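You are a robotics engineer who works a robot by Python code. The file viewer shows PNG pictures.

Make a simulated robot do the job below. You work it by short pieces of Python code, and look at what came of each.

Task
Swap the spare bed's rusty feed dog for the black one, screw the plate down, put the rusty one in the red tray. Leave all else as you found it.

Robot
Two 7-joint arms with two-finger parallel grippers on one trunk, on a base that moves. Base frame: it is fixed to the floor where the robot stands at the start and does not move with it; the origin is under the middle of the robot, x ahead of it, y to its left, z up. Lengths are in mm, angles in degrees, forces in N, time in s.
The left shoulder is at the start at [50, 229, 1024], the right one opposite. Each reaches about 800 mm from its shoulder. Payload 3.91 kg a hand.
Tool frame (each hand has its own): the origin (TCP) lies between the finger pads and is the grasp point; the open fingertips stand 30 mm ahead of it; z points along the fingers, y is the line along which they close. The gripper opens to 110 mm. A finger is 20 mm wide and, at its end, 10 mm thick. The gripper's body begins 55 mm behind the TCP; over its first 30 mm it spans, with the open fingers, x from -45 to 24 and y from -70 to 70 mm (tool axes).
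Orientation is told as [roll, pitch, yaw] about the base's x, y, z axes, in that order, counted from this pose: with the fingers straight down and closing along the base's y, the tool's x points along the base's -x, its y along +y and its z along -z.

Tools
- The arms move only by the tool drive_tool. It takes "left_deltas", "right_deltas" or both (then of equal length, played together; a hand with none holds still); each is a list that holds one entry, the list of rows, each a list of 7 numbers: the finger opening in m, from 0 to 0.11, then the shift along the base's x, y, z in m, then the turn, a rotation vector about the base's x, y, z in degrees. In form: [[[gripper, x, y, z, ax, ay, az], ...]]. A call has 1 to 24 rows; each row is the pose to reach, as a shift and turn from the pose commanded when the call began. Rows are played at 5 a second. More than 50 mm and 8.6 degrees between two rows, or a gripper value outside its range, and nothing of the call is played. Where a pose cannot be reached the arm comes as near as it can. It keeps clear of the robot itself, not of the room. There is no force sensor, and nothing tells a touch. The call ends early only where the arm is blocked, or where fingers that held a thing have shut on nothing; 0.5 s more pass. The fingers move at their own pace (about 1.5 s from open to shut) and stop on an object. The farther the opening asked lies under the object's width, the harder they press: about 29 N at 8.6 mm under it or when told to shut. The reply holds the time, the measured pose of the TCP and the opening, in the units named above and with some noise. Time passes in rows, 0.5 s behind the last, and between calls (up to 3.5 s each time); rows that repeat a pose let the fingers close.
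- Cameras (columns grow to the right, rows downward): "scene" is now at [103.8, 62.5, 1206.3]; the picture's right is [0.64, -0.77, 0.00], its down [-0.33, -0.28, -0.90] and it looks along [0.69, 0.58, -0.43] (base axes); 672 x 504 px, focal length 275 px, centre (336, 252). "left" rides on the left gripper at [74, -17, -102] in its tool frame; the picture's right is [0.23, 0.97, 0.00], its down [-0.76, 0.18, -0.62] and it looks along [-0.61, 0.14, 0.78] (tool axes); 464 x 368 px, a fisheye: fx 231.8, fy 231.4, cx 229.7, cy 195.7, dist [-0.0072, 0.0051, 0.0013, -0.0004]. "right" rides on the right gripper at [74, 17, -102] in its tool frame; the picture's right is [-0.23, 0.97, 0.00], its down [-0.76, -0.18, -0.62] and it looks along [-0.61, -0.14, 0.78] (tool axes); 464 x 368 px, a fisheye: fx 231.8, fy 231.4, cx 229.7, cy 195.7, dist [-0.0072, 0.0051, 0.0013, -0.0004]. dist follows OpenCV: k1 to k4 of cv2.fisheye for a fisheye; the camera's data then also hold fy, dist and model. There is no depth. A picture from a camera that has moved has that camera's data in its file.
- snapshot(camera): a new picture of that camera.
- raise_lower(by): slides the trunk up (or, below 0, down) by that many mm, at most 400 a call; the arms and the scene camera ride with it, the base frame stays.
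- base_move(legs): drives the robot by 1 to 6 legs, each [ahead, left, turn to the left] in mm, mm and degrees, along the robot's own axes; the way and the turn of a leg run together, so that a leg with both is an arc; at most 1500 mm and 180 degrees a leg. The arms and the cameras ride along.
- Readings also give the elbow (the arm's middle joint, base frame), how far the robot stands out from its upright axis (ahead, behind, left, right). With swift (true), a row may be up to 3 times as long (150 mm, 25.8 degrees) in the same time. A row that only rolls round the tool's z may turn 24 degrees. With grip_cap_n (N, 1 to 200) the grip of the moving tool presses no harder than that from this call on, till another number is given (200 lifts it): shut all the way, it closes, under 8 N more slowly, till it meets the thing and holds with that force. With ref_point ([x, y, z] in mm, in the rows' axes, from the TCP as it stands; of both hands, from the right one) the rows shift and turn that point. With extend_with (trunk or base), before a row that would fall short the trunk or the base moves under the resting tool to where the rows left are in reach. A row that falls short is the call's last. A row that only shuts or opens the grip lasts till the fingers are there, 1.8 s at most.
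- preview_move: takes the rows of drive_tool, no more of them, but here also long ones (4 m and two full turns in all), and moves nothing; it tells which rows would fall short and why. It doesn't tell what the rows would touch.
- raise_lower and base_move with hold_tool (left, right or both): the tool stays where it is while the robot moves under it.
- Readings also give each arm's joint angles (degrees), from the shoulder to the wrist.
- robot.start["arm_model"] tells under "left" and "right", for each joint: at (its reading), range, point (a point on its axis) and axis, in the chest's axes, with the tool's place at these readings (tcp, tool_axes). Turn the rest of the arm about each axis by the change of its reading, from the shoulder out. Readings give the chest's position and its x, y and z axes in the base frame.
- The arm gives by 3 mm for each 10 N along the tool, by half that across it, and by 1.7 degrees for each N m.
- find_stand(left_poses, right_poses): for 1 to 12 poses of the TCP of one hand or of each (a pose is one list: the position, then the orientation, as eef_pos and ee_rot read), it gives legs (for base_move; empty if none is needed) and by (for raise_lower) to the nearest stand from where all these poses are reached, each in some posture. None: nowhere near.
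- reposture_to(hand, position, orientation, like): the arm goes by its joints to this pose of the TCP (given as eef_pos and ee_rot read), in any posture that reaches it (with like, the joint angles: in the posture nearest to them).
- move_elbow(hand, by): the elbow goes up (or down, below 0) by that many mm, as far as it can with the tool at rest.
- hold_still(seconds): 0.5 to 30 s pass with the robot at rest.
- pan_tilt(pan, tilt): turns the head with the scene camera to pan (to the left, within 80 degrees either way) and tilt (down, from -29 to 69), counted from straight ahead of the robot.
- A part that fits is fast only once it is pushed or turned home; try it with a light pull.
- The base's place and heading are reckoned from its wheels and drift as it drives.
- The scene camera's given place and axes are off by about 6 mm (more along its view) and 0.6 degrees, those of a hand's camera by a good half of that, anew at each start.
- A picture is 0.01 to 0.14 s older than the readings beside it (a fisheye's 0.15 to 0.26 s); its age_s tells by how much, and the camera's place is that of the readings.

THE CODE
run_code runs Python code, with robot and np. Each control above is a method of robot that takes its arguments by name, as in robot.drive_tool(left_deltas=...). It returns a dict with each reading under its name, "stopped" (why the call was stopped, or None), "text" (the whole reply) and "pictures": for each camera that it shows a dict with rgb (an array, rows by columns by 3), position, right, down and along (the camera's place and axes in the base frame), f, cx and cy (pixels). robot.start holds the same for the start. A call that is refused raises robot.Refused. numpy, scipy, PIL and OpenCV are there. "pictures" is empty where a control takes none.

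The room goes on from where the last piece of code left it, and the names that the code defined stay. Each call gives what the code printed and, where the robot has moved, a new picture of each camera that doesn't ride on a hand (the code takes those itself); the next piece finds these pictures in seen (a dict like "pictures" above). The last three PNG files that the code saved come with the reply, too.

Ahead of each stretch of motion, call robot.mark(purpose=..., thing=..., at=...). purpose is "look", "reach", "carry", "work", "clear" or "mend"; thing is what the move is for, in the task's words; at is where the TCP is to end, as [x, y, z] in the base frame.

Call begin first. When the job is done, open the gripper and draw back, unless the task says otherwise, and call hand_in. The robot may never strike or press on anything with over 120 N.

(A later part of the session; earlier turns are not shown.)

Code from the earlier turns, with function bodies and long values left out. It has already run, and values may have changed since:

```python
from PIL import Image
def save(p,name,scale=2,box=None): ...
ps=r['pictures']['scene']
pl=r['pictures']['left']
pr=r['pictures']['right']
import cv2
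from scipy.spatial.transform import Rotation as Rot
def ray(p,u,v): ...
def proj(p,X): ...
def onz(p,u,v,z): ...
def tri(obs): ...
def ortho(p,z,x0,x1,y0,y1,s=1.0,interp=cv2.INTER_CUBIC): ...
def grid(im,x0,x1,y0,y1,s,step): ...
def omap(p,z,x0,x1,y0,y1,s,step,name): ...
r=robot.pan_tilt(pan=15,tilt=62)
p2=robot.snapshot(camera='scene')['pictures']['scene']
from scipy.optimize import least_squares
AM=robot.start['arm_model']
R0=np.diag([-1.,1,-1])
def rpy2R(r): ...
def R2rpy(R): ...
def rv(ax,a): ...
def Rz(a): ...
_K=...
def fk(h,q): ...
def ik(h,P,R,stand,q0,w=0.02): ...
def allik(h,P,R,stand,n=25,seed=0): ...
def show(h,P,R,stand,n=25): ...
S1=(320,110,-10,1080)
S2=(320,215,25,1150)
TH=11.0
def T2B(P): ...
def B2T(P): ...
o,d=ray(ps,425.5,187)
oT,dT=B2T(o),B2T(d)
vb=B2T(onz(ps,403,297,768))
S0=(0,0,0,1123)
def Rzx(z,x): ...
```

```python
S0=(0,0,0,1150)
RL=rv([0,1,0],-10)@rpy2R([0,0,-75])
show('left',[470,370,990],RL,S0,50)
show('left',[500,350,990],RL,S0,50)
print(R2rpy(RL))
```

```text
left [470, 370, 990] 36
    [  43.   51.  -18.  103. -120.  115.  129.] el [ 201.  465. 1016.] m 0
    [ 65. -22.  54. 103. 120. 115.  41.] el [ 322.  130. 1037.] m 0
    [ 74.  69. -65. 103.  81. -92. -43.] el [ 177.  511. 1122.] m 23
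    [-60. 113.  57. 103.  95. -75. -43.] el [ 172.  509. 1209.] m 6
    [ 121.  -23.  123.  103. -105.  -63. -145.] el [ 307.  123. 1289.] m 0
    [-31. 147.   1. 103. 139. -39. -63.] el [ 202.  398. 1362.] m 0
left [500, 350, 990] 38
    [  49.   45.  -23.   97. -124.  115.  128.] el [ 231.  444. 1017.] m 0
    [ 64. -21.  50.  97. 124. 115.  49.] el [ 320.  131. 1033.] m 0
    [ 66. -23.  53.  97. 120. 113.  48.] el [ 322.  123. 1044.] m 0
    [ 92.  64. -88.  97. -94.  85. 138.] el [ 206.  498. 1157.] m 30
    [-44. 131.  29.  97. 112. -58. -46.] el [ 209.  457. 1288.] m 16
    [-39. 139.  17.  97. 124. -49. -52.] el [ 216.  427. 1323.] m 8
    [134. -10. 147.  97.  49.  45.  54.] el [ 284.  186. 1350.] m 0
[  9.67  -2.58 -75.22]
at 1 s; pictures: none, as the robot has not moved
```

```python
LAST={}
def st(r,full=False):
    LAST.update({k:v for k,v in r.items() if k not in('pictures','text')})
    if r.get('stopped'): print('STOPPED:',r['stopped'])
    if full: print(r['text']); return
    for h in('left','right'):
        print(h,r[h+'_eef_pos'],r[h+'_ee_rot'],'gap',r[h+'_finger_gap'],'q',np.round(r[h+'_joint angles']).astype(int).tolist(),'elbT',B2T(r[h+'_elbow']).round(0))
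    print('t',r['time'],'base',r['robot x, y, heading'],'chest',r['chest position'])
robot.mark(purpose='reach',thing='screwdriver',at=[500,350,990])
r=robot.raise_lower(by=127); st(r)
r=robot.reposture_to(hand='left',position=[500,350,990],orientation=R2rpy(RL).tolist(),like=[58,52,-36,97,66,-105,-45]); st(r,True)
```

```text
left [341.9, 385.6, 1161.7] [0.0, 0.1, 0.0] gap 110.2 q [1, 119, 18, 109, 124, -96, 25] elbT [ 162.  477. 1310.]
right [351.8, 30.5, 1180.5] [0.0, 0.0, 0.0] gap 110.0 q [112, 8, -74, 92, -66, 107, -90] elbT [ 282. -313. 1272.]
t 3.5 base [-0.1, 2.0, 0.1] chest [-0.3, -0.2, 1150.7]
time: 6.3
left_eef_pos: [499.5, 349.6, 989.5]
left_ee_rot: [9.7, -2.5, -75.2]
left_finger_gap: 110.2
left_joint angles: [56.1, 53.4, -37.5, 96.9, 66.4, -106.4, -46.6]
left_elbow: [218.9, 470.2, 1055.4]
right_eef_pos: [352.6, 30.3, 1180.8]
right_ee_rot: [0.0, 0.0, 0.1]
right_finger_gap: 110.0
right_joint angles: [112.1, 8.0, -73.6, 91.5, -66.5, 107.5, -89.5]
right_elbow: [336.9, -253.8, 1272.0]
trunk travel left (down, up): [-371.0, 132.0]
robot x, y, heading: [-0.1, 2.0, 0.1]
stands out: [570.0, 295.0, 544.0, 312.0]
chest position: [-0.4, -0.3, 1151.0]
chest axes: [[1.0, 0.0, 0.0], [0.0, 1.0, 0.0], [0.0, 0.0, 1.0]]
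head pan, tilt: [15.0, 62.0]
at 6 s; pictures: scene
```

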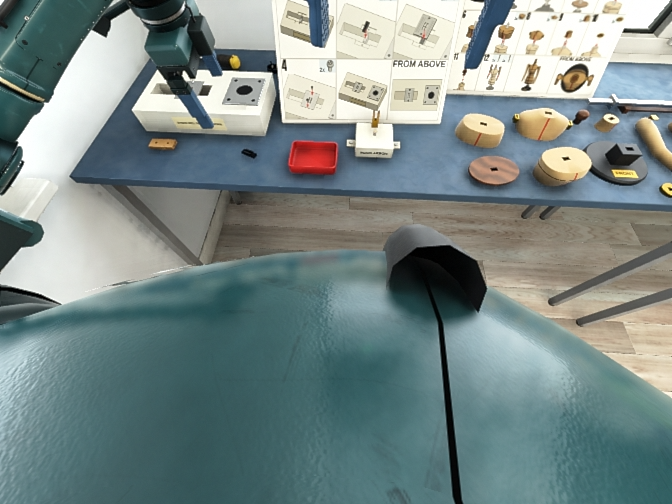

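```python
PICS={}
def snap(cam,name=None,n=4):
    ims=[]
    for i in range(n):
        r=robot.snapshot(camera=cam); p=r['pictures'][cam]; ims.append(np.asarray(p['rgb'],float))
    p=dict(p); p['rgb']=np.mean(ims,0); p['noise']=float(np.std(ims,0).mean()); p['cam']=cam
    p['state']={k:v for k,v in LAST.items()}
    p['state'].update({k:v for k,v in r.items() if k not in('pictures','text')})
    if name: PICS[name]=p
    return p
PICS.update(s0=ps,l0=pl,r0=pr,s1=p2)
p=snap('scene','s2'); print(p['noise']); print(robot.snapshot(camera='scene')['text'])
save(p,'s.png',7,(270,0,470,135))
p=snap('left','l1'); print(p['noise']); save(p,'l.png',2.5)
```

```text
0.6510826887275712
taken
4.874800104596516
at 6 s; pictures: s.png, l.png
```

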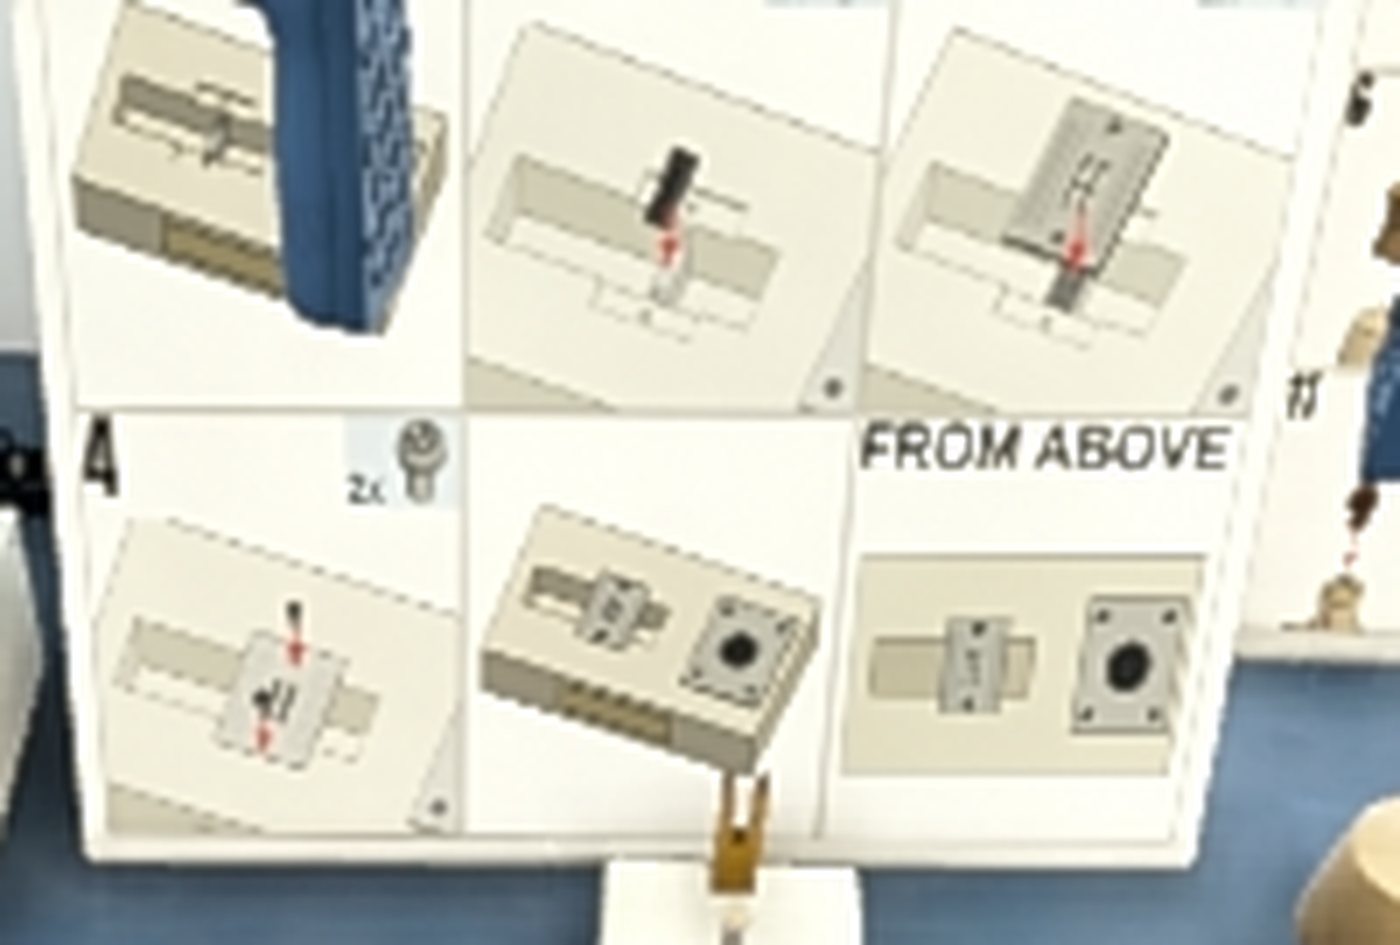

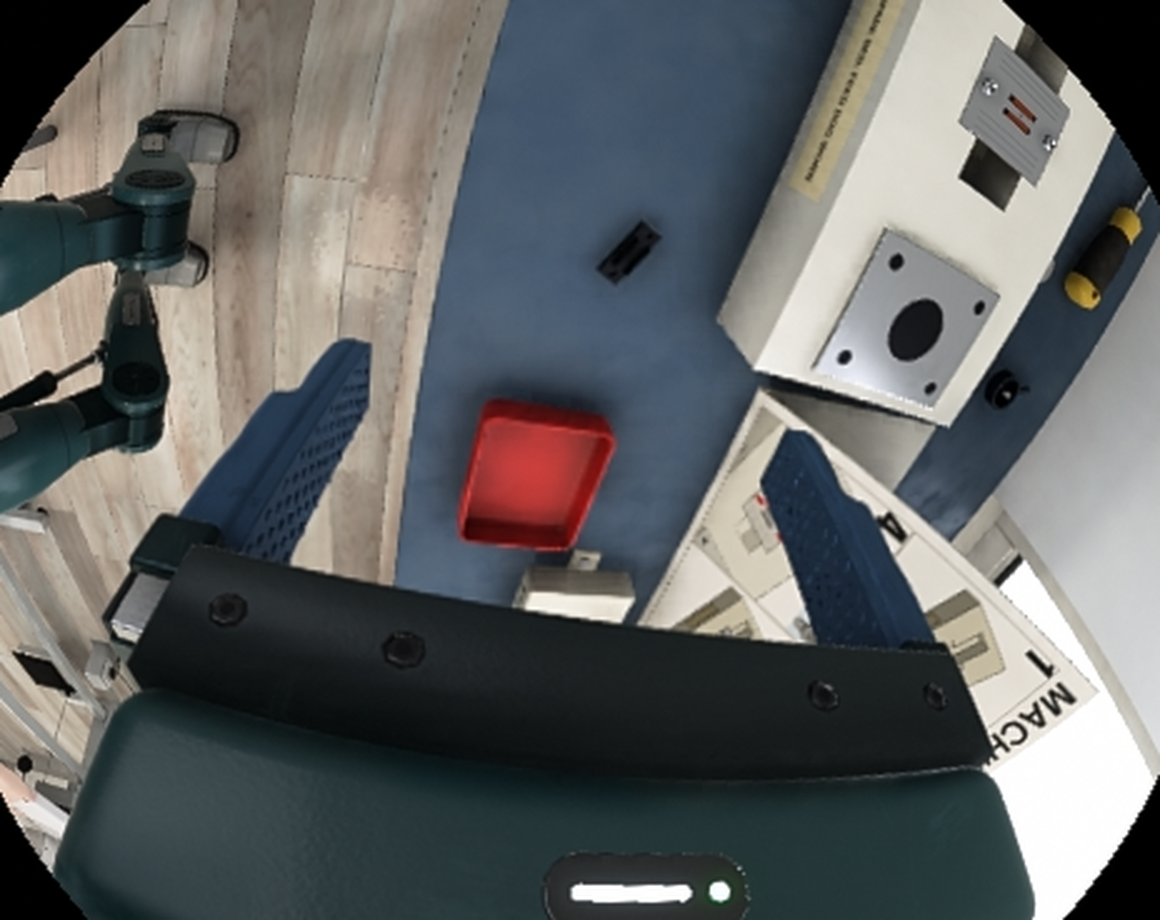

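```python
def onplane(p,u,v,n,P0):
    o,d=ray(p,u,v);n=np.array(n,float);return o+d*((np.array(P0)-o)@n)/(d@n)
l1=snap('left','l1'); print(l1['noise'])
for uv in [(190,200),(60,240),(2,250)]:
    print(onplane(l1,uv[0]/2.5,uv[1]/2.5,[0,1,0],[0,130,0]))
def px(x,y,s,x0=0,y0=0): return (x0+(x+.5)/s-.5,y0+(y+.5)/s-.5)
print('dog',tri([(l1,*px(630,252,2.5)),(pl,192,199),(pr,393.3,164.2)]))
print('disc',tri([(l1,*px(915,329,2.5)),(pr,411.5,222.5)]))
print('teeth',tri([(l1,*px(1019,114,2.5)),(pr,*px(628,668,8,370,120))]))
print('sd',tri([(l1,*px(1104,254,2.5)),(pr,*px(435,967,8,370,120))]))
print('bedfr',tri([(l1,*px(720,320,2.5)),(pl,182,222.5)]))
print('board',tri([(l1,*px(1100,692,2.5)),(ps,425.5,187)]))
save(l1,'a.png',12,(225,70,285,130))
save(l1,'b.png',8,(370,0,464,175))
```

```text
1.1720119085522491
[158.47 130.   345.09]
[ 83.43 130.   547.46]
[ 37.13 130.   597.54]
dog (array([568.9, 358.7, 779.9]), [2.6, 4.4, 2.5])
disc (array([713.2, 417.4, 844. ]), [2.6, 2.6])
teeth (array([697.4, 568.4, 828.4]), [1.5, 1.5])
sd (array([915.3, 594.3, 790. ]), [3.0, 3.0])
bedfr (array([636.1, 348. , 790. ]), [1.2, 1.2])
board (array([ 830.2,  356.8, 1047.8]), [3.7, 3.7])
at 6 s; pictures: a.png, b.png
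```

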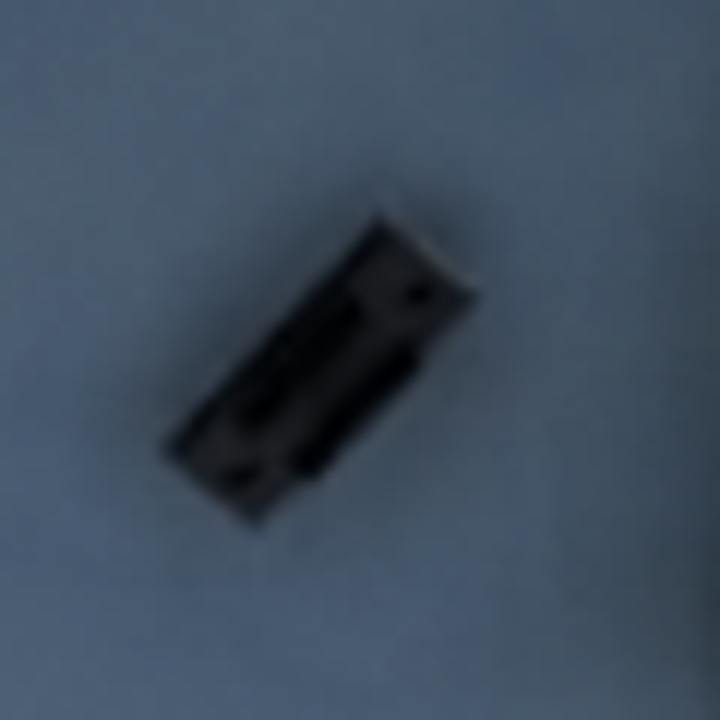

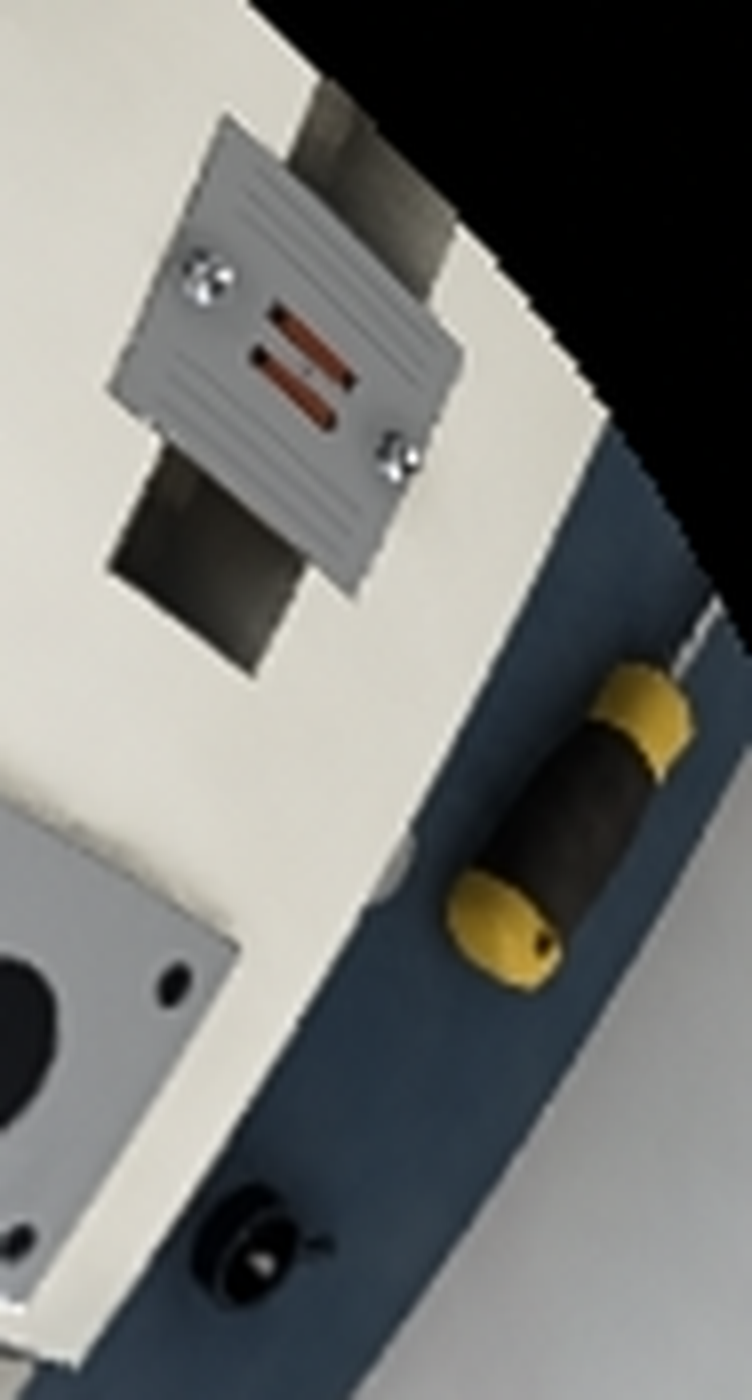

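```python
g=T2B([320,145,0]); print(g)
robot.mark(purpose='reach',thing='screwdriver',at=T2B([894,354,990]).round().tolist())
r=robot.base_move(legs=[[float(g[0]),float(g[1])-2,-4]]); st(r)
r=robot.pan_tilt(pan=25,tilt=35); st(r,True)
snap('left');l2=snap('left','l2'); save(l2,'l.png',2.5)
s3=snap('scene','s3'); r2=snap('right','r2'); save(r2,'r.png',2.5); save(s3,'s.png',2)
```

```text
[286.45 203.39   0.  ]
left [819.2, 499.9, 989.8] [9.7, -2.5, -79.4] gap 110.2 q [56, 54, -37, 97, 66, -106, -47] elbT [ 663.  528. 1056.]
right [646.8, 193.9, 1182.0] [0.1, 0.0, -4.4] gap 110.0 q [112, 8, -74, 92, -66, 108, -90] elbT [ 582. -203. 1274.]
t 8.8 base [295.9, 189.4, -4.4] chest [294.8, 190.6, 1152.5]
time: 10.2
left_eef_pos: [819.6, 501.1, 989.6]
left_ee_rot: [9.7, -2.5, -79.5]
left_finger_gap: 110.2
left_joint angles: [56.0, 53.5, -37.4, 96.9, 66.5, -106.2, -46.6]
left_elbow: [549.9, 644.6, 1056.0]
right_eef_pos: [647.9, 193.3, 1182.2]
right_ee_rot: [0.1, 0.0, -4.4]
right_finger_gap: 110.0
right_joint angles: [112.1, 8.0, -73.6, 91.5, -66.5, 107.5, -89.6]
right_elbow: [609.9, -90.2, 1273.6]
trunk travel left (down, up): [-372.0, 131.0]
robot x, y, heading: [296.3, 189.7, -4.4]
stands out: [570.0, 295.0, 544.0, 312.0]
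chest position: [293.8, 190.7, 1150.2]
chest axes: [[0.9971, -0.0765, 0.0], [0.0765, 0.9971, 0.0], [0.0, 0.0, 1.0]]
head pan, tilt: [25.0, 34.9]
at 10 s; pictures: scene, l.png, r.png, s.png
```

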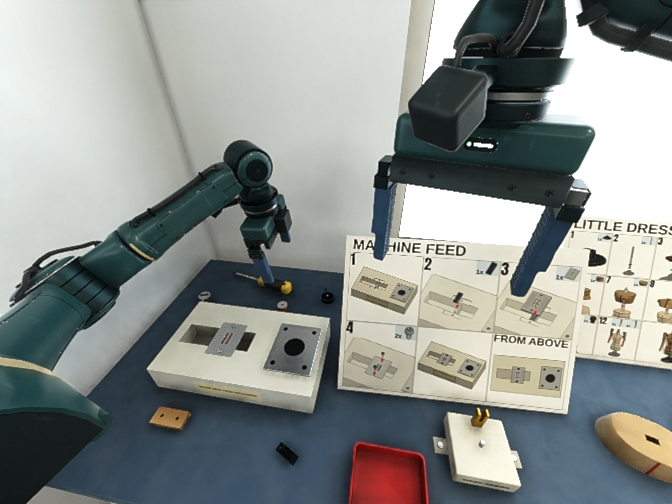

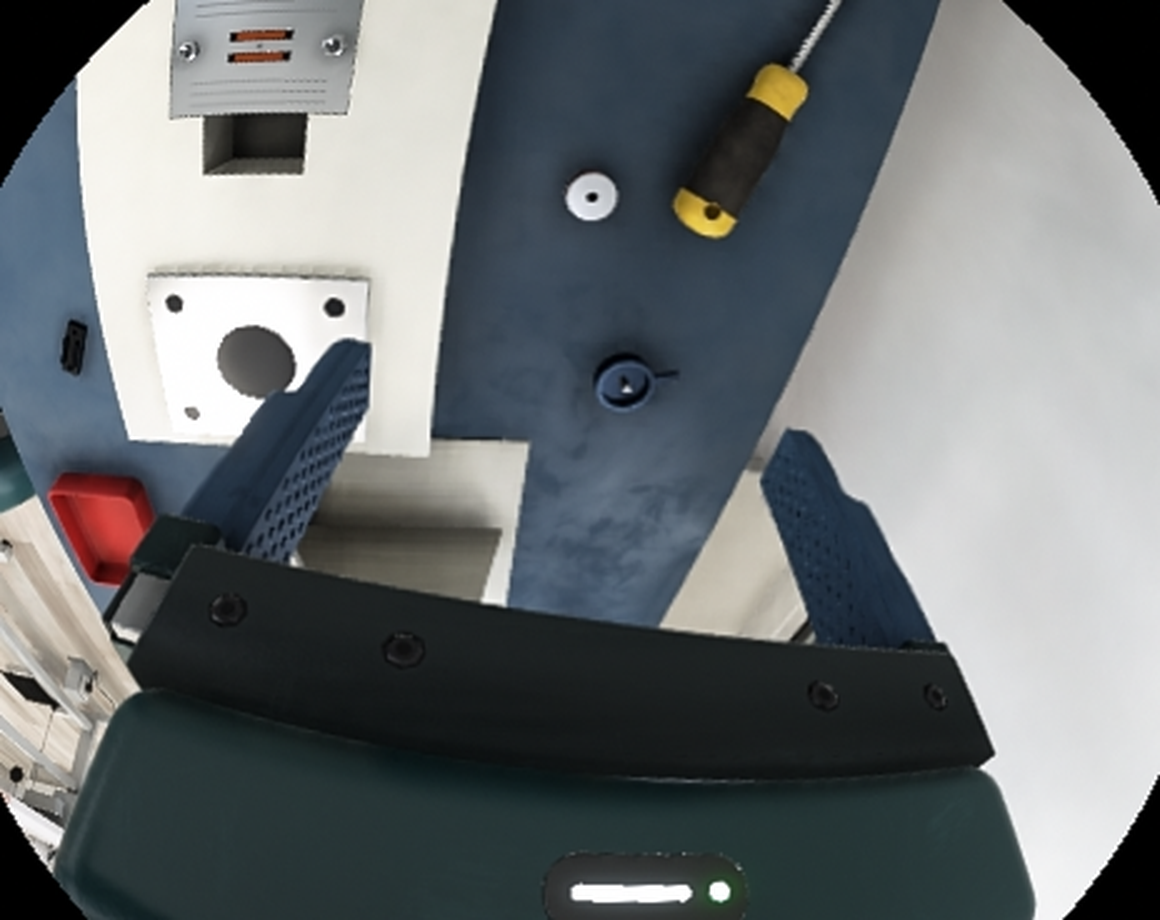

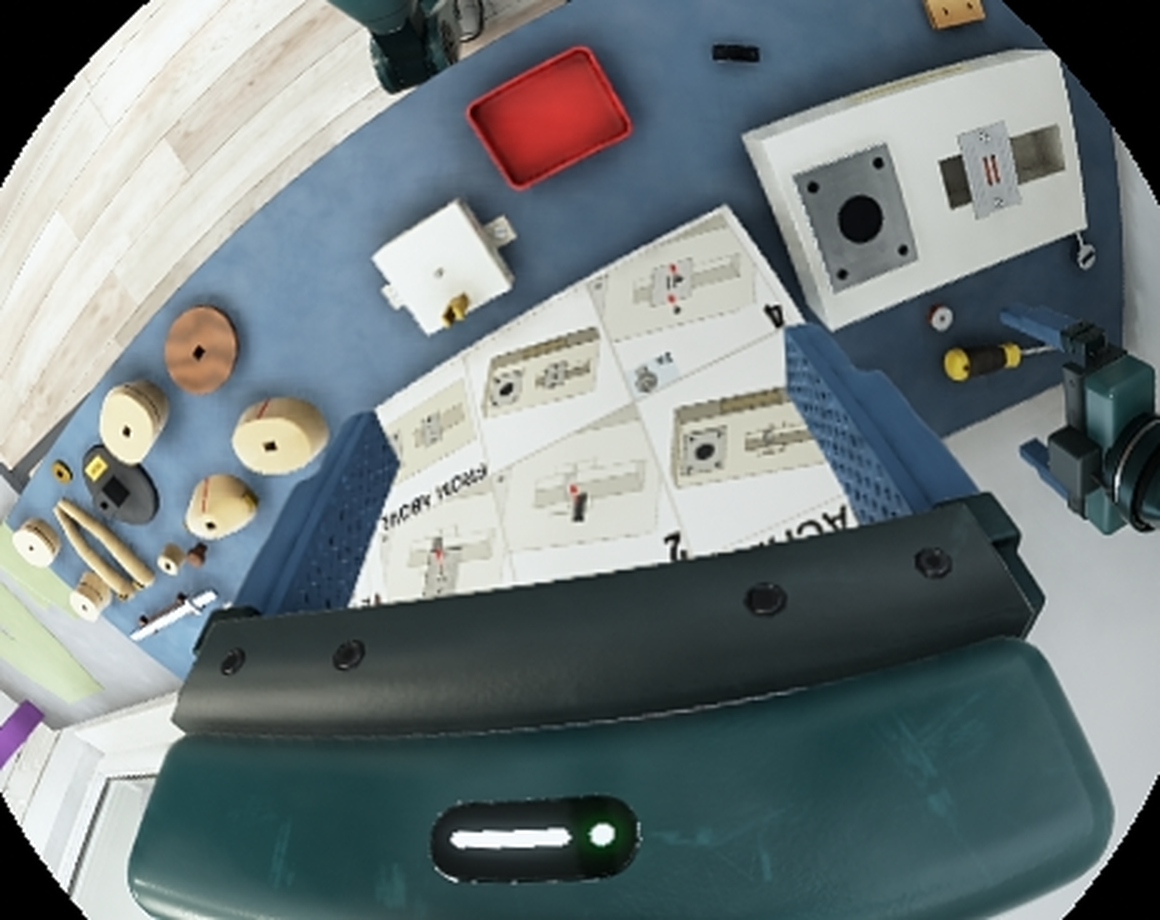

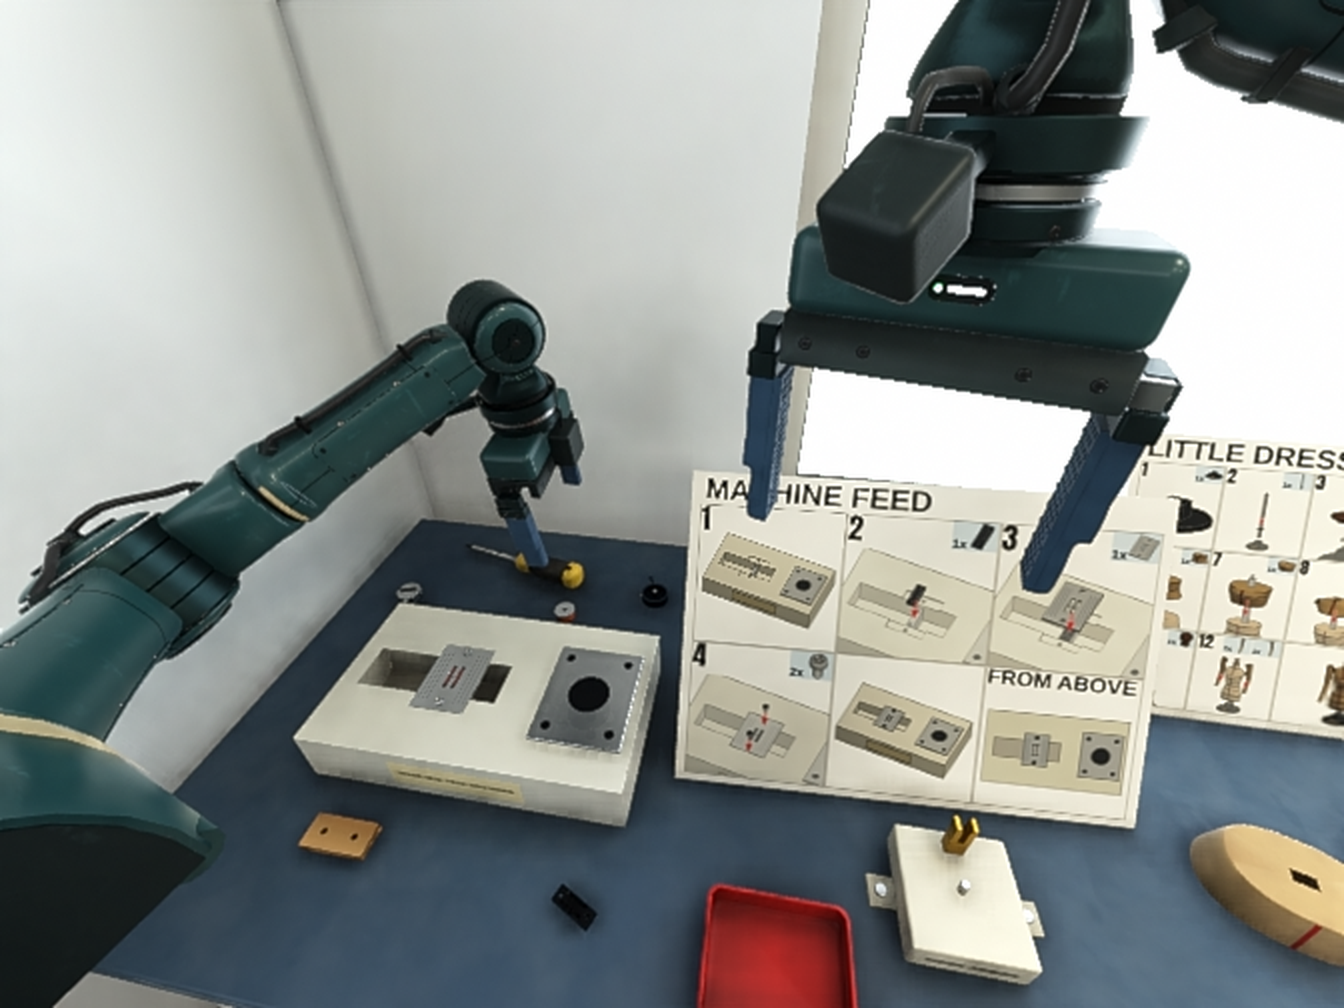

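```python
from scipy import ndimage as ndi
def gray(p): return np.asarray(p['rgb'],float).mean(2)
def blob(p,u,v,r,sign=1):
    g=gray(p)*sign;Y,X=np.mgrid[:g.shape[0],:g.shape[1]]
    for it in range(6):
        d=np.hypot(X-u,Y-v);ring=(d>r)&(d<r+1.5);bg=np.median(g[ring]);m=d<=r
        lo=g[m].min();w=np.clip((bg-g[m])/(bg-lo+1e-6)-.2,0,.6)
        u,v=(w*X[m]).sum()/w.sum(),(w*Y[m]).sum()/w.sum()
    return u,v
OBS=[]
def add(pn,feat,uv,r=None,sig=None):
    global OBS
    OBS=[o for o in OBS if not(o[0]==pn and o[1]==feat)]
    if r: uv=blob(PICS[pn],*uv,r)
    OBS.append((pn,feat,uv[0],uv[1],sig or (.3 if r else .6)))
# bolts: n/f near/far, l/r
for f,uv,r in [('bnl',(174,303),5),('bfl',(335,307),6),('bnr',(192,413),4.5),('bob',(592,197),4),('dog',(74,347),None),('teeth',(260,46),None),('tr_n',(203,175),None),('tr_f',(304,174),None),('bed_fr',(430,457),None),('bed_nr',(128,440),None),('sdh',(712,211),None)]: add('l2',f,px(*uv,2.5),r)
for f,uv,r in [('bnl',(878,163),3.5),('bfl',(903,250),3.5),('bnr',(813,187),3.5),('bfr',(842,274),3.5),('disc',(860,218),12),('bob',(941,319),2),('dog',(736,53),None),('teeth',(992,170),None),('tr_n',(938,161),None),('tr_f',(950,210),None),('bed_fr',(833,330),None),('bed_nr',(757,133),None),('h1',(968,7),2.5),('h2',(943,12),2.5),('wd',(199,352),5),('w1',(270,446),5),('w2',(126,431),4),('sdh',(972,360),None)]: add('r2',f,px(*uv,2.5),r)
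for f,uv,r in [('bnl',(546,724),4),('bfl',(571,657),3.5),('bnr',(609,735),4),('bfr',(628,666),3.5),('disc',(589,693),13),('bob',(565,609),2),('dog',(574,907),None),('teeth',(453,678),None),('tr_n',(495,703),None),('tr_f',(513,666),None),('bed_fr',(660,635),None),('h1',(324,831),3.5),('h2',(354,837),3.5),('w1',(1305,879),10)]: add('s3',f,px(*uv,2),r)
for f,uv,r in [('bnl',(896,261),4.5),('bfl',(979,307),4),('bnr',(844,357),4.5),('bfr',(930,388),3.5),('disc',(915,329),15),('dog',(630,252),None),('teeth',(1019,114),None),('tr_n',(958,178),None),('tr_f',(1004,212),None),('bed_fr',(949,427),None),('bed_nr',(757,372),None)]: add('l1',f,px(*uv,2.5),r)
for f,uv,r in [('bnl',(716,368),2.5),('bfl',(806,275),2.5),('bnr',(890,410),2.5),('bfr',(966,313),2.5),('disc',(845,340),9),('dog',(732,756),None),('teeth',(485,264),None),('h1',(127,509),2),('h2',(199,530),2)]: add('s0',f,px(*uv,8,270,220),r)
for f,uv,r in [('bnl',(418,82),2.5),('bfl',(436,42),2.5),('bnr',(480,83),2.5),('bfr',(493,44),2.5),('disc',(453,62),11),('dog',(464,209),None),('teeth',(324,63),None),('h1',(243,188),2),('h2',(269,188),2),('wd',(1055,241),7),('w1',(1025,140),6),('w2',(1238,208),8)]: add('s1',f,px(*uv,2),r)
for f,uv,r in [('disc',(245,90),9),('dog',(249,153),None),('h1',(157,143),2),('h2',(167,143),2),('wd',(492,168),5),('w1',(484,123),5),('w2',(566,158),5)]: add('s2',f,uv,r)
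for f,uv,r in [('bnl',(413,711),2.5),('bfl',(377,873),2.5),('dog',(188,355),None),('teeth',(628,668),None),('h1',(728,195),2),('h2',(675,218),2)]: add('r0',f,px(*uv,8,370,120),r)
add('r0','wd',px(316,478,2),None)
add('l0','dog',px(384,398,2));add('l0','h2',px(588,418,2),2.5);add('l0','w1',px(30,451,2),3)
STAND={n:'A' for n in['s0','l0','r0','s1','s2','l1']}; STAND.update({n:'B' for n in['l2','r2','s3']})
CAM={'s':np.zeros(6),'l':np.zeros(6),'r':np.zeros(6)}
def corr(p,c,sd=None,pp=None):
    R=np.stack([p['right'],p['down'],p['along']],1);U,_,Vt=np.linalg.svd(R);R=U@Vt
    pos=np.array(p['position'])+R@c[:3];R=R@Rot.from_rotvec(np.radians(c[3:6])).as_matrix()
    if pp is not None: pos=pos+pp[:3];R=Rot.from_rotvec(np.radians(pp[3:])).as_matrix()@R
    if sd is not None:
        C=Rz(sd[2]) if sd[2]!=0 else np.eye(3);c0=np.array([300,200,0]);pos=C@(pos-c0)+c0+[sd[0],sd[1],0];R=C@R
    q=dict(p);q.update(position=pos,right=R[:,0],down=R[:,1],along=R[:,2]);return q
FEAT={}
def BA(ref,sp=.7,sr=.1,extra=None,verbose=True):
    global SD,PP
    pics=sorted({o[0] for o in OBS});fs=sorted({o[1] for o in OBS if sum(x[1]==o[1] for x in OBS)>1});sts=sorted({STAND[p] for p in pics}-{ref})
    ob={p:[o for o in OBS if o[0]==p and o[1] in fs] for p in pics}
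    X0=np.array([tri([(PICS[o[0]],o[2],o[3]) for o in OBS if o[1]==f])[0] for f in fs])
    def un(x):
        c=dict(zip('slr',x[:18].reshape(3,6)));i=18;s=dict(zip(sts,x[i:i+3*len(sts)].reshape(-1,3)));i+=3*len(sts)
        pp=dict(zip(pics,x[i:i+6*len(pics)].reshape(-1,6)));i+=6*len(pics);return c,s,pp,dict(zip(fs,x[i:].reshape(-1,3)))
    def f(x):
        c,s,pp,X=un(x);res=[]
        for p in pics:
            if not ob[p]: continue
            q=corr(PICS[p],c[p[0]],s.get(STAND[p]),pp[p]);o=np.array([o[2:] for o in ob[p]])
            res.append(((proj(q,[X[o[1]] for o in ob[p]])-o[:,:2])/o[:,2:3]).ravel())
        for p in pics: res.append(pp[p]/([sp]*3+[sr]*3))
        res.append(c['s']/[6,6,15,.6,.6,.6]);res+=[c[k]/[3.5,3.5,7,.4,.4,.4] for k in'lr'];res+=[s[k]/[20,20,2] for k in s]
        if extra: res.append(extra(c,X))
        return np.concatenate(res)
    x0=np.r_[CAM['s'],CAM['l'],CAM['r'],np.zeros(3*len(sts)+6*len(pics)),X0.ravel()]
    so=least_squares(f,x0,loss='soft_l1',f_scale=2,x_scale='jac',max_nfev=40)
    c,SD,PP,X=un(so.x);CAM.update(c);FEAT.clear();FEAT.update(X)
    sg=un(np.sqrt(np.diag(np.linalg.inv(so.jac.T@so.jac))))
    i=0;n=sum(len(v) for v in ob.values())
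    print('rms',np.sqrt((so.fun[:2*n]**2).mean()))
    for p in pics:
        for o in ob[p]:
            e=so.fun[i:i+2];i+=2
            if np.hypot(*e)>2.8: print('  out',p,o[1],e*o[4])
    for k in c: print(k,c[k],'+-',sg[0][k])
    print(SD)
    if verbose:
        for k in X: print(k,X[k],'+-',sg[3][k],'T',B2T(X[k]))
        for k in PP: print(k,PP[k])
BA('B')
```

```text
rms 0.6314020168573375
  out r2 bed_nr [1.32 2.76]
  out r2 sdh [-0.07  2.81]
s [ 6.86 -1.4  11.12  0.02  0.03 -0.05] +- [2.15 1.77 2.14 0.16 0.17 0.16]
l [-1.31 -3.04  0.21  0.06 -0.18  0.  ] +- [1.6  2.47 2.62 0.23 0.19 0.16]
r [-0.22  0.67 -3.65 -0.14  0.33 -0.1 ] +- [2.02 1.98 2.33 0.19 0.21 0.16]
{'A': array([ 0.88, -0.07, -0.27])}
bed_fr [811.42 379.91 841.7 ] +- [1.73 1.83 3.97] T [869.01 218.11 841.7 ]
bed_nr [636.01 343.94 842.85] +- [1.61 1.91 3.88] T [689.95 216.26 842.85]
bfl [746.02 454.08 846.01] +- [1.43 1.52 3.82] T [818.96 303.39 846.01]
bfr [757.98 393.43 846.04] +- [1.57 1.63 3.85] T [819.13 241.57 846.04]
bnl [667.65 438.33 845.9 ] +- [1.33 1.5  3.69] T [739.02 302.89 845.9 ]
bnr [679.72 377.6  846.01] +- [1.33 1.58 3.68] T [739.28 240.97 846.01]
bob [848.41 527.64 793.26] +- [1.95 1.61 4.58] T [933.5  356.06 793.26]
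disc [712.36 415.78 845.79] +- [1.46 1.57 3.78] T [778.6  272.21 845.79]
dog [564.62 357.38 784.68] +- [1.56 1.63 3.84] T [622.44 243.08 784.68]
h1 [535.42 594.28 790.4 ] +- [1.59 1.92 3.91] T [638.98 481.2  790.4 ]
h2 [541.39 565.13 790.18] +- [1.58 1.83 3.88] T [639.27 451.44 790.18]
sdh [895.88 550.33 822.56] +- [2.78 1.84 5.2 ] T [984.43 369.28 822.56]
teeth [684.66 557.77 841.23] +- [1.49 1.61 3.86] T [778.5  416.88 841.23]
tr_f [718.16 508.79 841.48] +- [1.5  1.56 3.89] T [802.05 362.41 841.48]
tr_n [673.11 499.55 841.61] +- [1.45 1.55 3.82] T [756.07 361.94 841.61]
w1 [ 776.48 -186.49  818.11] +- [2.62 4.14 4.15] T [ 726.63 -331.22  818.11]
w2 [ 683.37 -357.56  832.06] +- [3.24 5.13 4.18] T [ 602.59 -481.38  832.06]
wd [ 652.05 -221.87  795.78] +- [2.84 4.21 4.15] T [ 597.73 -342.21  795.78]
l0 [-0.   -0.   -0.11  0.01  0.02 -0.  ]
l1 [ 0.19  0.06  0.04  0.   -0.02  0.  ]
l2 [-0.28  0.01 -0.01 -0.02  0.04 -0.01]
r0 [-0.18  0.21 -0.15  0.05  0.05  0.01]
r2 [ 0.16 -0.23  0.19 -0.04 -0.06  0.01]
s0 [ 0.04 -0.13  0.04 -0.06 -0.04  0.01]
s1 [ 0.03 -0.15  0.09  0.03 -0.01 -0.  ]
s2 [-0.08  0.   -0.   -0.    0.02 -0.01]
s3 [ 0.12  0.22 -0.09  0.04  0.01 -0.02]
at 10 s; pictures: none, as the robot has not moved
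```

```python
def C(n): return corr(PICS[n],CAM[n[0]])
def pose(stt,h): return np.array(stt[h+'_eef_pos'],float),rpy2R(stt[h+'_ee_rot'])
def crop(p,box,s,pts=(),lines=(),gamma=1.0,gain=1.0):
    a=np.asarray(p['rgb'],float)[box[1]:box[3],box[0]:box[2]]
    a=(255*np.clip(gain*a/255,0,1)**gamma).astype(np.float32)
    im=cv2.resize(a,None,fx=s,fy=s,interpolation=cv2.INTER_CUBIC).clip(0,255).astype(np.uint8).copy()
    tf=lambda X:[tuple(int(round(c)) for c in (uv-np.array(box[:2])+.5)*s-.5) for uv in proj(p,X)]
    for L in lines:
        q=tf(L)
        for a_,b_ in zip(q[:-1],q[1:]): cv2.line(im,a_,b_,(0,255,0),1,cv2.LINE_AA)
    for X in pts: cv2.drawMarker(im,tf(X)[0],(255,0,255),cv2.MARKER_CROSS,9,1)
    return im
def out(name,*ims):
    H=max(i.shape[0] for i in ims); Image.fromarray(np.hstack([np.pad(i,((0,H-i.shape[0]),(0,4),(0,0))) for i in ims])).save(name)
def toolcam(n):
    p=PICS[n];h={'l':'left','r':'right'}[n[0]];P,R=pose(p['state'],h);q=dict(p)
    q.update(position=R.T@(p['position']-P),right=R.T@p['right'],down=R.T@p['down'],along=R.T@p['along']);return q
for n in['l1','l2','r2']:
    q=toolcam(n);print(n,q['position'],np.array([q['right'],q['down'],q['along']]).round(4).tolist())
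def fingerlines(g):
    L=[]
    for s in(-1,1):
        y=s*g/2;L+=[[[10,y,-20],[10,y,30],[-10,y,30],[-10,y,-20]],[[10,y,30],[10,y+10*s,30],[10,y+10*s,0]]]
    return L
q=toolcam('l2');out('a.png',crop(q,(90,120,170,230),8,lines=fingerlines(110.2),gamma=.6),crop(q,(290,160,370,270),8,lines=fingerlines(110.2),gamma=.6))
q=toolcam('r2');out('b.png',crop(q,(100,150,180,260),8,lines=fingerlines(110),gamma=.6),crop(q,(300,115,380,225),8,lines=fingerlines(110),gamma=.6))
a=grid(ortho(C('l2'),795,800,1020,480,760,2.5),800,1020,480,760,2.5,20);b=grid(ortho(C('s3'),795,800,1020,480,760,2.5),800,1020,480,760,2.5,20)
out('m.png',a,b)
```

```text
l1 [  73.48  -17.47 -103.73] [[0.2279, 0.9737, 0.0003], [-0.7631, 0.1788, -0.621], [-0.6048, 0.1413, 0.7838]]
l2 [  74.75  -16.68 -102.84] [[0.2291, 0.9735, 0.0007], [-0.7599, 0.1792, -0.6249], [-0.6084, 0.1427, 0.7806]]
r2 [  74.27   19.03 -100.17] [[-0.2282, 0.9737, 0.0016], [-0.7618, -0.1775, -0.623], [-0.6063, -0.1435, 0.7822]]
at 10 s; pictures: a.png, b.png, m.png
```

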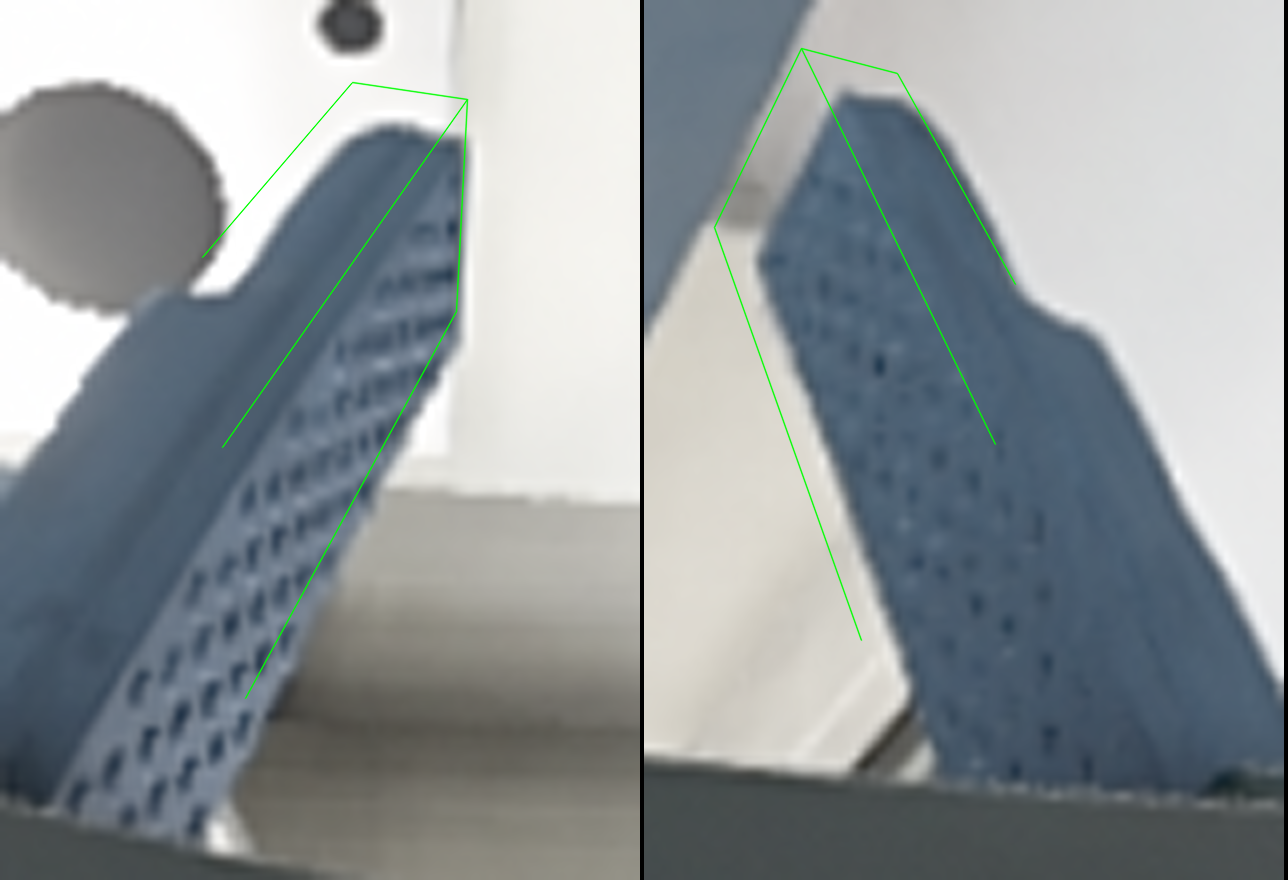

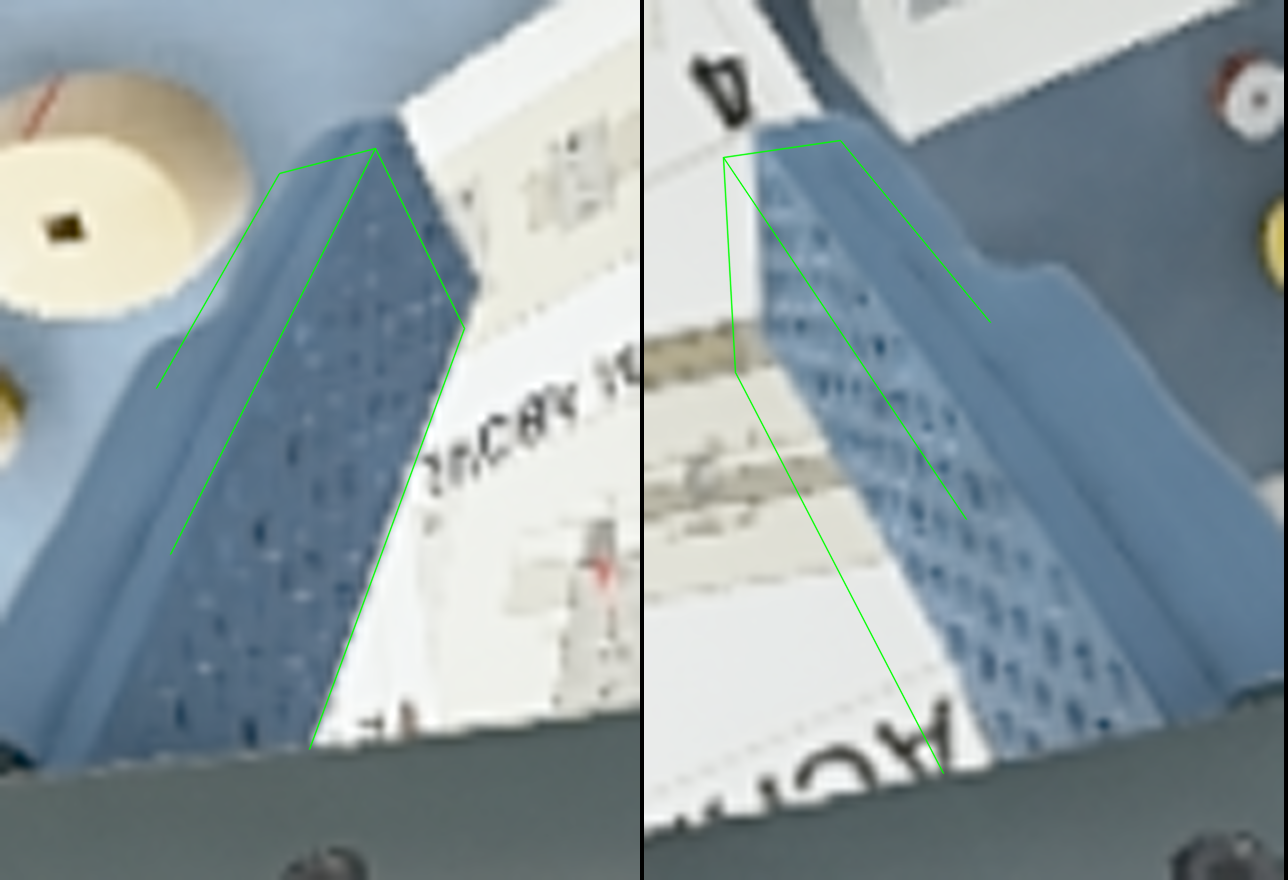

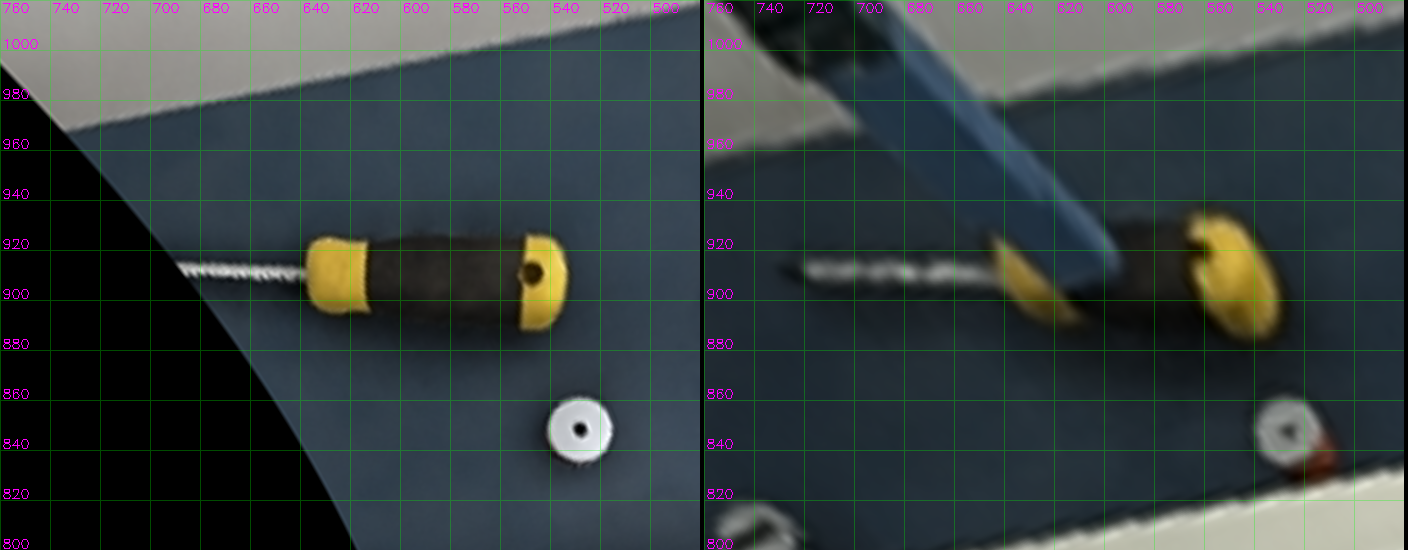

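```python
def nomcam(k):
    s={'l':1,'r':-1}[k];p=dict(PICS[k+'2'])
    p.update(position=np.array([74.,-17.3*s,-102.]),right=np.array([.2285*s,.9735,0]),down=np.array([-.7612,.1787*s,-.6234]),along=np.array([-.6069,.1424*s,.7819]));return p
TOBS=[]
for k,b1,b2,c in [('l',(90,120),(290,160),[(464,140),(460,345),(199,92),(113,262)]),('r',(100,150),(300,115),[(398,115),(481,286),(113,124),(119,331)])]:
    for (sx,sy),b,uv in zip([(1,-1),(-1,-1),(1,1),(-1,1)],[b1,b1,b2,b2],c): TOBS.append((k,sx,sy*55.,px(*uv,8,*b)))
def f(x):
    res=[(proj(corr(nomcam(k),x[:6] if k=='l' else x[6:12]),[sx*x[12],y,30])[0]-uv)/.4 for k,sx,y,uv in TOBS]
    return np.r_[np.concatenate(res),x[:12]/([3.5,3.5,7,.35,.35,.35]*2)]
so=least_squares(f,np.r_[np.zeros(12),10]);print(so.x,so.fun[:16])
PW=so.x[12]
def extra(c,X): return np.concatenate([(proj(corr(nomcam(k),c[k]),[sx*PW,y,30])[0]-uv)/.5 for k,sx,y,uv in TOBS])
OBS=[o for o in OBS if o[1]!='sdh' and not(o[0]=='r2' and o[1]=='bed_nr')]
BA('B',extra=extra)
for i in range(5):
    p=robot.snapshot(camera='left')['pictures']['left'];print(p['position'],np.round(p['along'],4).tolist(),np.round(blob(p,*px(335,307,2.5),6),2))
```

```text
[-1.11 -3.63  4.33  0.02 -0.13  0.17 -0.87  1.19  2.46 -0.06  0.   -0.16  9.4 ] [ 0.78 -0.07 -0.74 -0.03 -0.06 -0.21 -0.07  0.28  0.02 -0.19 -0.05  0.34 -0.5   0.44  0.53 -0.55]
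rms 0.344287927297296
s [ 9.91 -0.14 14.28 -0.05 -0.07  0.03] +- [1.5  1.21 1.17 0.12 0.14 0.11]
l [-0.79 -3.19  4.46  0.21 -0.23  0.1 ] +- [0.46 0.52 0.47 0.19 0.14 0.11]
r [-2.24  1.56  2.04  0.04  0.46 -0.1 ] +- [0.49 0.46 0.48 0.16 0.15 0.1 ]
{'A': array([ 1.33, -0.57, -0.22])}
bed_fr [813.37 378.41 837.86] +- [1.12 1.14 1.67] T [870.63 216.25 837.86]
bed_nr [639.   343.65 840.11] +- [1.18 1.29 1.66] T [692.83 215.41 840.11]
bfl [747.98 452.6  842.34] +- [0.8  0.83 1.3 ] T [820.6  301.56 842.34]
bfr [759.95 391.97 842.21] +- [1.03 0.94 1.35] T [820.78 239.76 842.21]
bnl [669.61 436.87 842.29] +- [0.85 0.85 1.19] T [740.66 301.08 842.29]
bnr [681.68 376.12 842.27] +- [0.85 0.9  1.2 ] T [740.92 239.14 842.27]
bob [850.5  526.29 789.46] +- [1.11 0.95 2.26] T [935.29 354.34 789.46]
disc [714.31 414.3  842.09] +- [0.97 0.91 1.32] T [780.24 270.39 842.09]
dog [566.55 356.12 780.84] +- [1.13 1.09 1.41] T [624.09 241.47 780.84]
h1 [536.96 592.82 787.44] +- [1.1  1.23 1.66] T [640.21 479.47 787.44]
h2 [542.98 563.79 787.03] +- [1.09 1.13 1.59] T [640.58 449.82 787.03]
teeth [686.62 556.41 837.82] +- [0.94 0.92 1.42] T [780.17 415.18 837.82]
tr_f [720.14 507.35 837.96] +- [0.93 0.91 1.52] T [803.72 360.62 837.96]
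tr_n [675.07 498.13 838.12] +- [0.96 0.92 1.41] T [757.72 360.17 838.12]
w1 [ 779.1  -188.78  812.72] +- [1.9  2.23 2.03] T [ 728.77 -333.97  812.72]
w2 [ 686.28 -360.41  826.16] +- [2.24 2.99 2.34] T [ 604.9  -484.73  826.16]
wd [ 654.71 -224.27  790.24] +- [1.97 2.27 2.17] T [ 599.89 -345.07  790.24]
l0 [ 0.19 -0.37 -0.17 -0.02  0.01 -0.04]
l1 [ 0.15  0.32 -0.21  0.01  0.01  0.03]
l2 [-0.12  0.02 -0.01 -0.    0.02  0.01]
r0 [-0.5   0.22  0.03  0.08  0.07  0.02]
r2 [-0.01 -0.06  0.58 -0.05 -0.05  0.  ]
s0 [-0.09 -0.37 -0.03 -0.09 -0.01 -0.03]
s1 [ 0.16  0.07  0.07  0.06 -0.03  0.02]
s2 [ 0.07  0.11  0.04  0.02 -0.01  0.  ]
s3 [ 0.13  0.04 -0.26  0.02  0.02 -0.03]
[ 772.   572.6 1084.8] [0.3843, -0.58, -0.7182] [133.37 122.59]
[ 772.   572.6 1084.8] [0.3843, -0.58, -0.7182] [133.36 122.59]
[ 772.   572.6 1084.8] [0.3843, -0.58, -0.7182] [133.37 122.59]
[ 772.   572.6 1084.8] [0.3843, -0.58, -0.7182] [133.37 122.59]
[ 772.   572.6 1084.8] [0.3843, -0.58, -0.7182] [133.37 122.59]
at 10 s; pictures: none, as the robot has not moved
```

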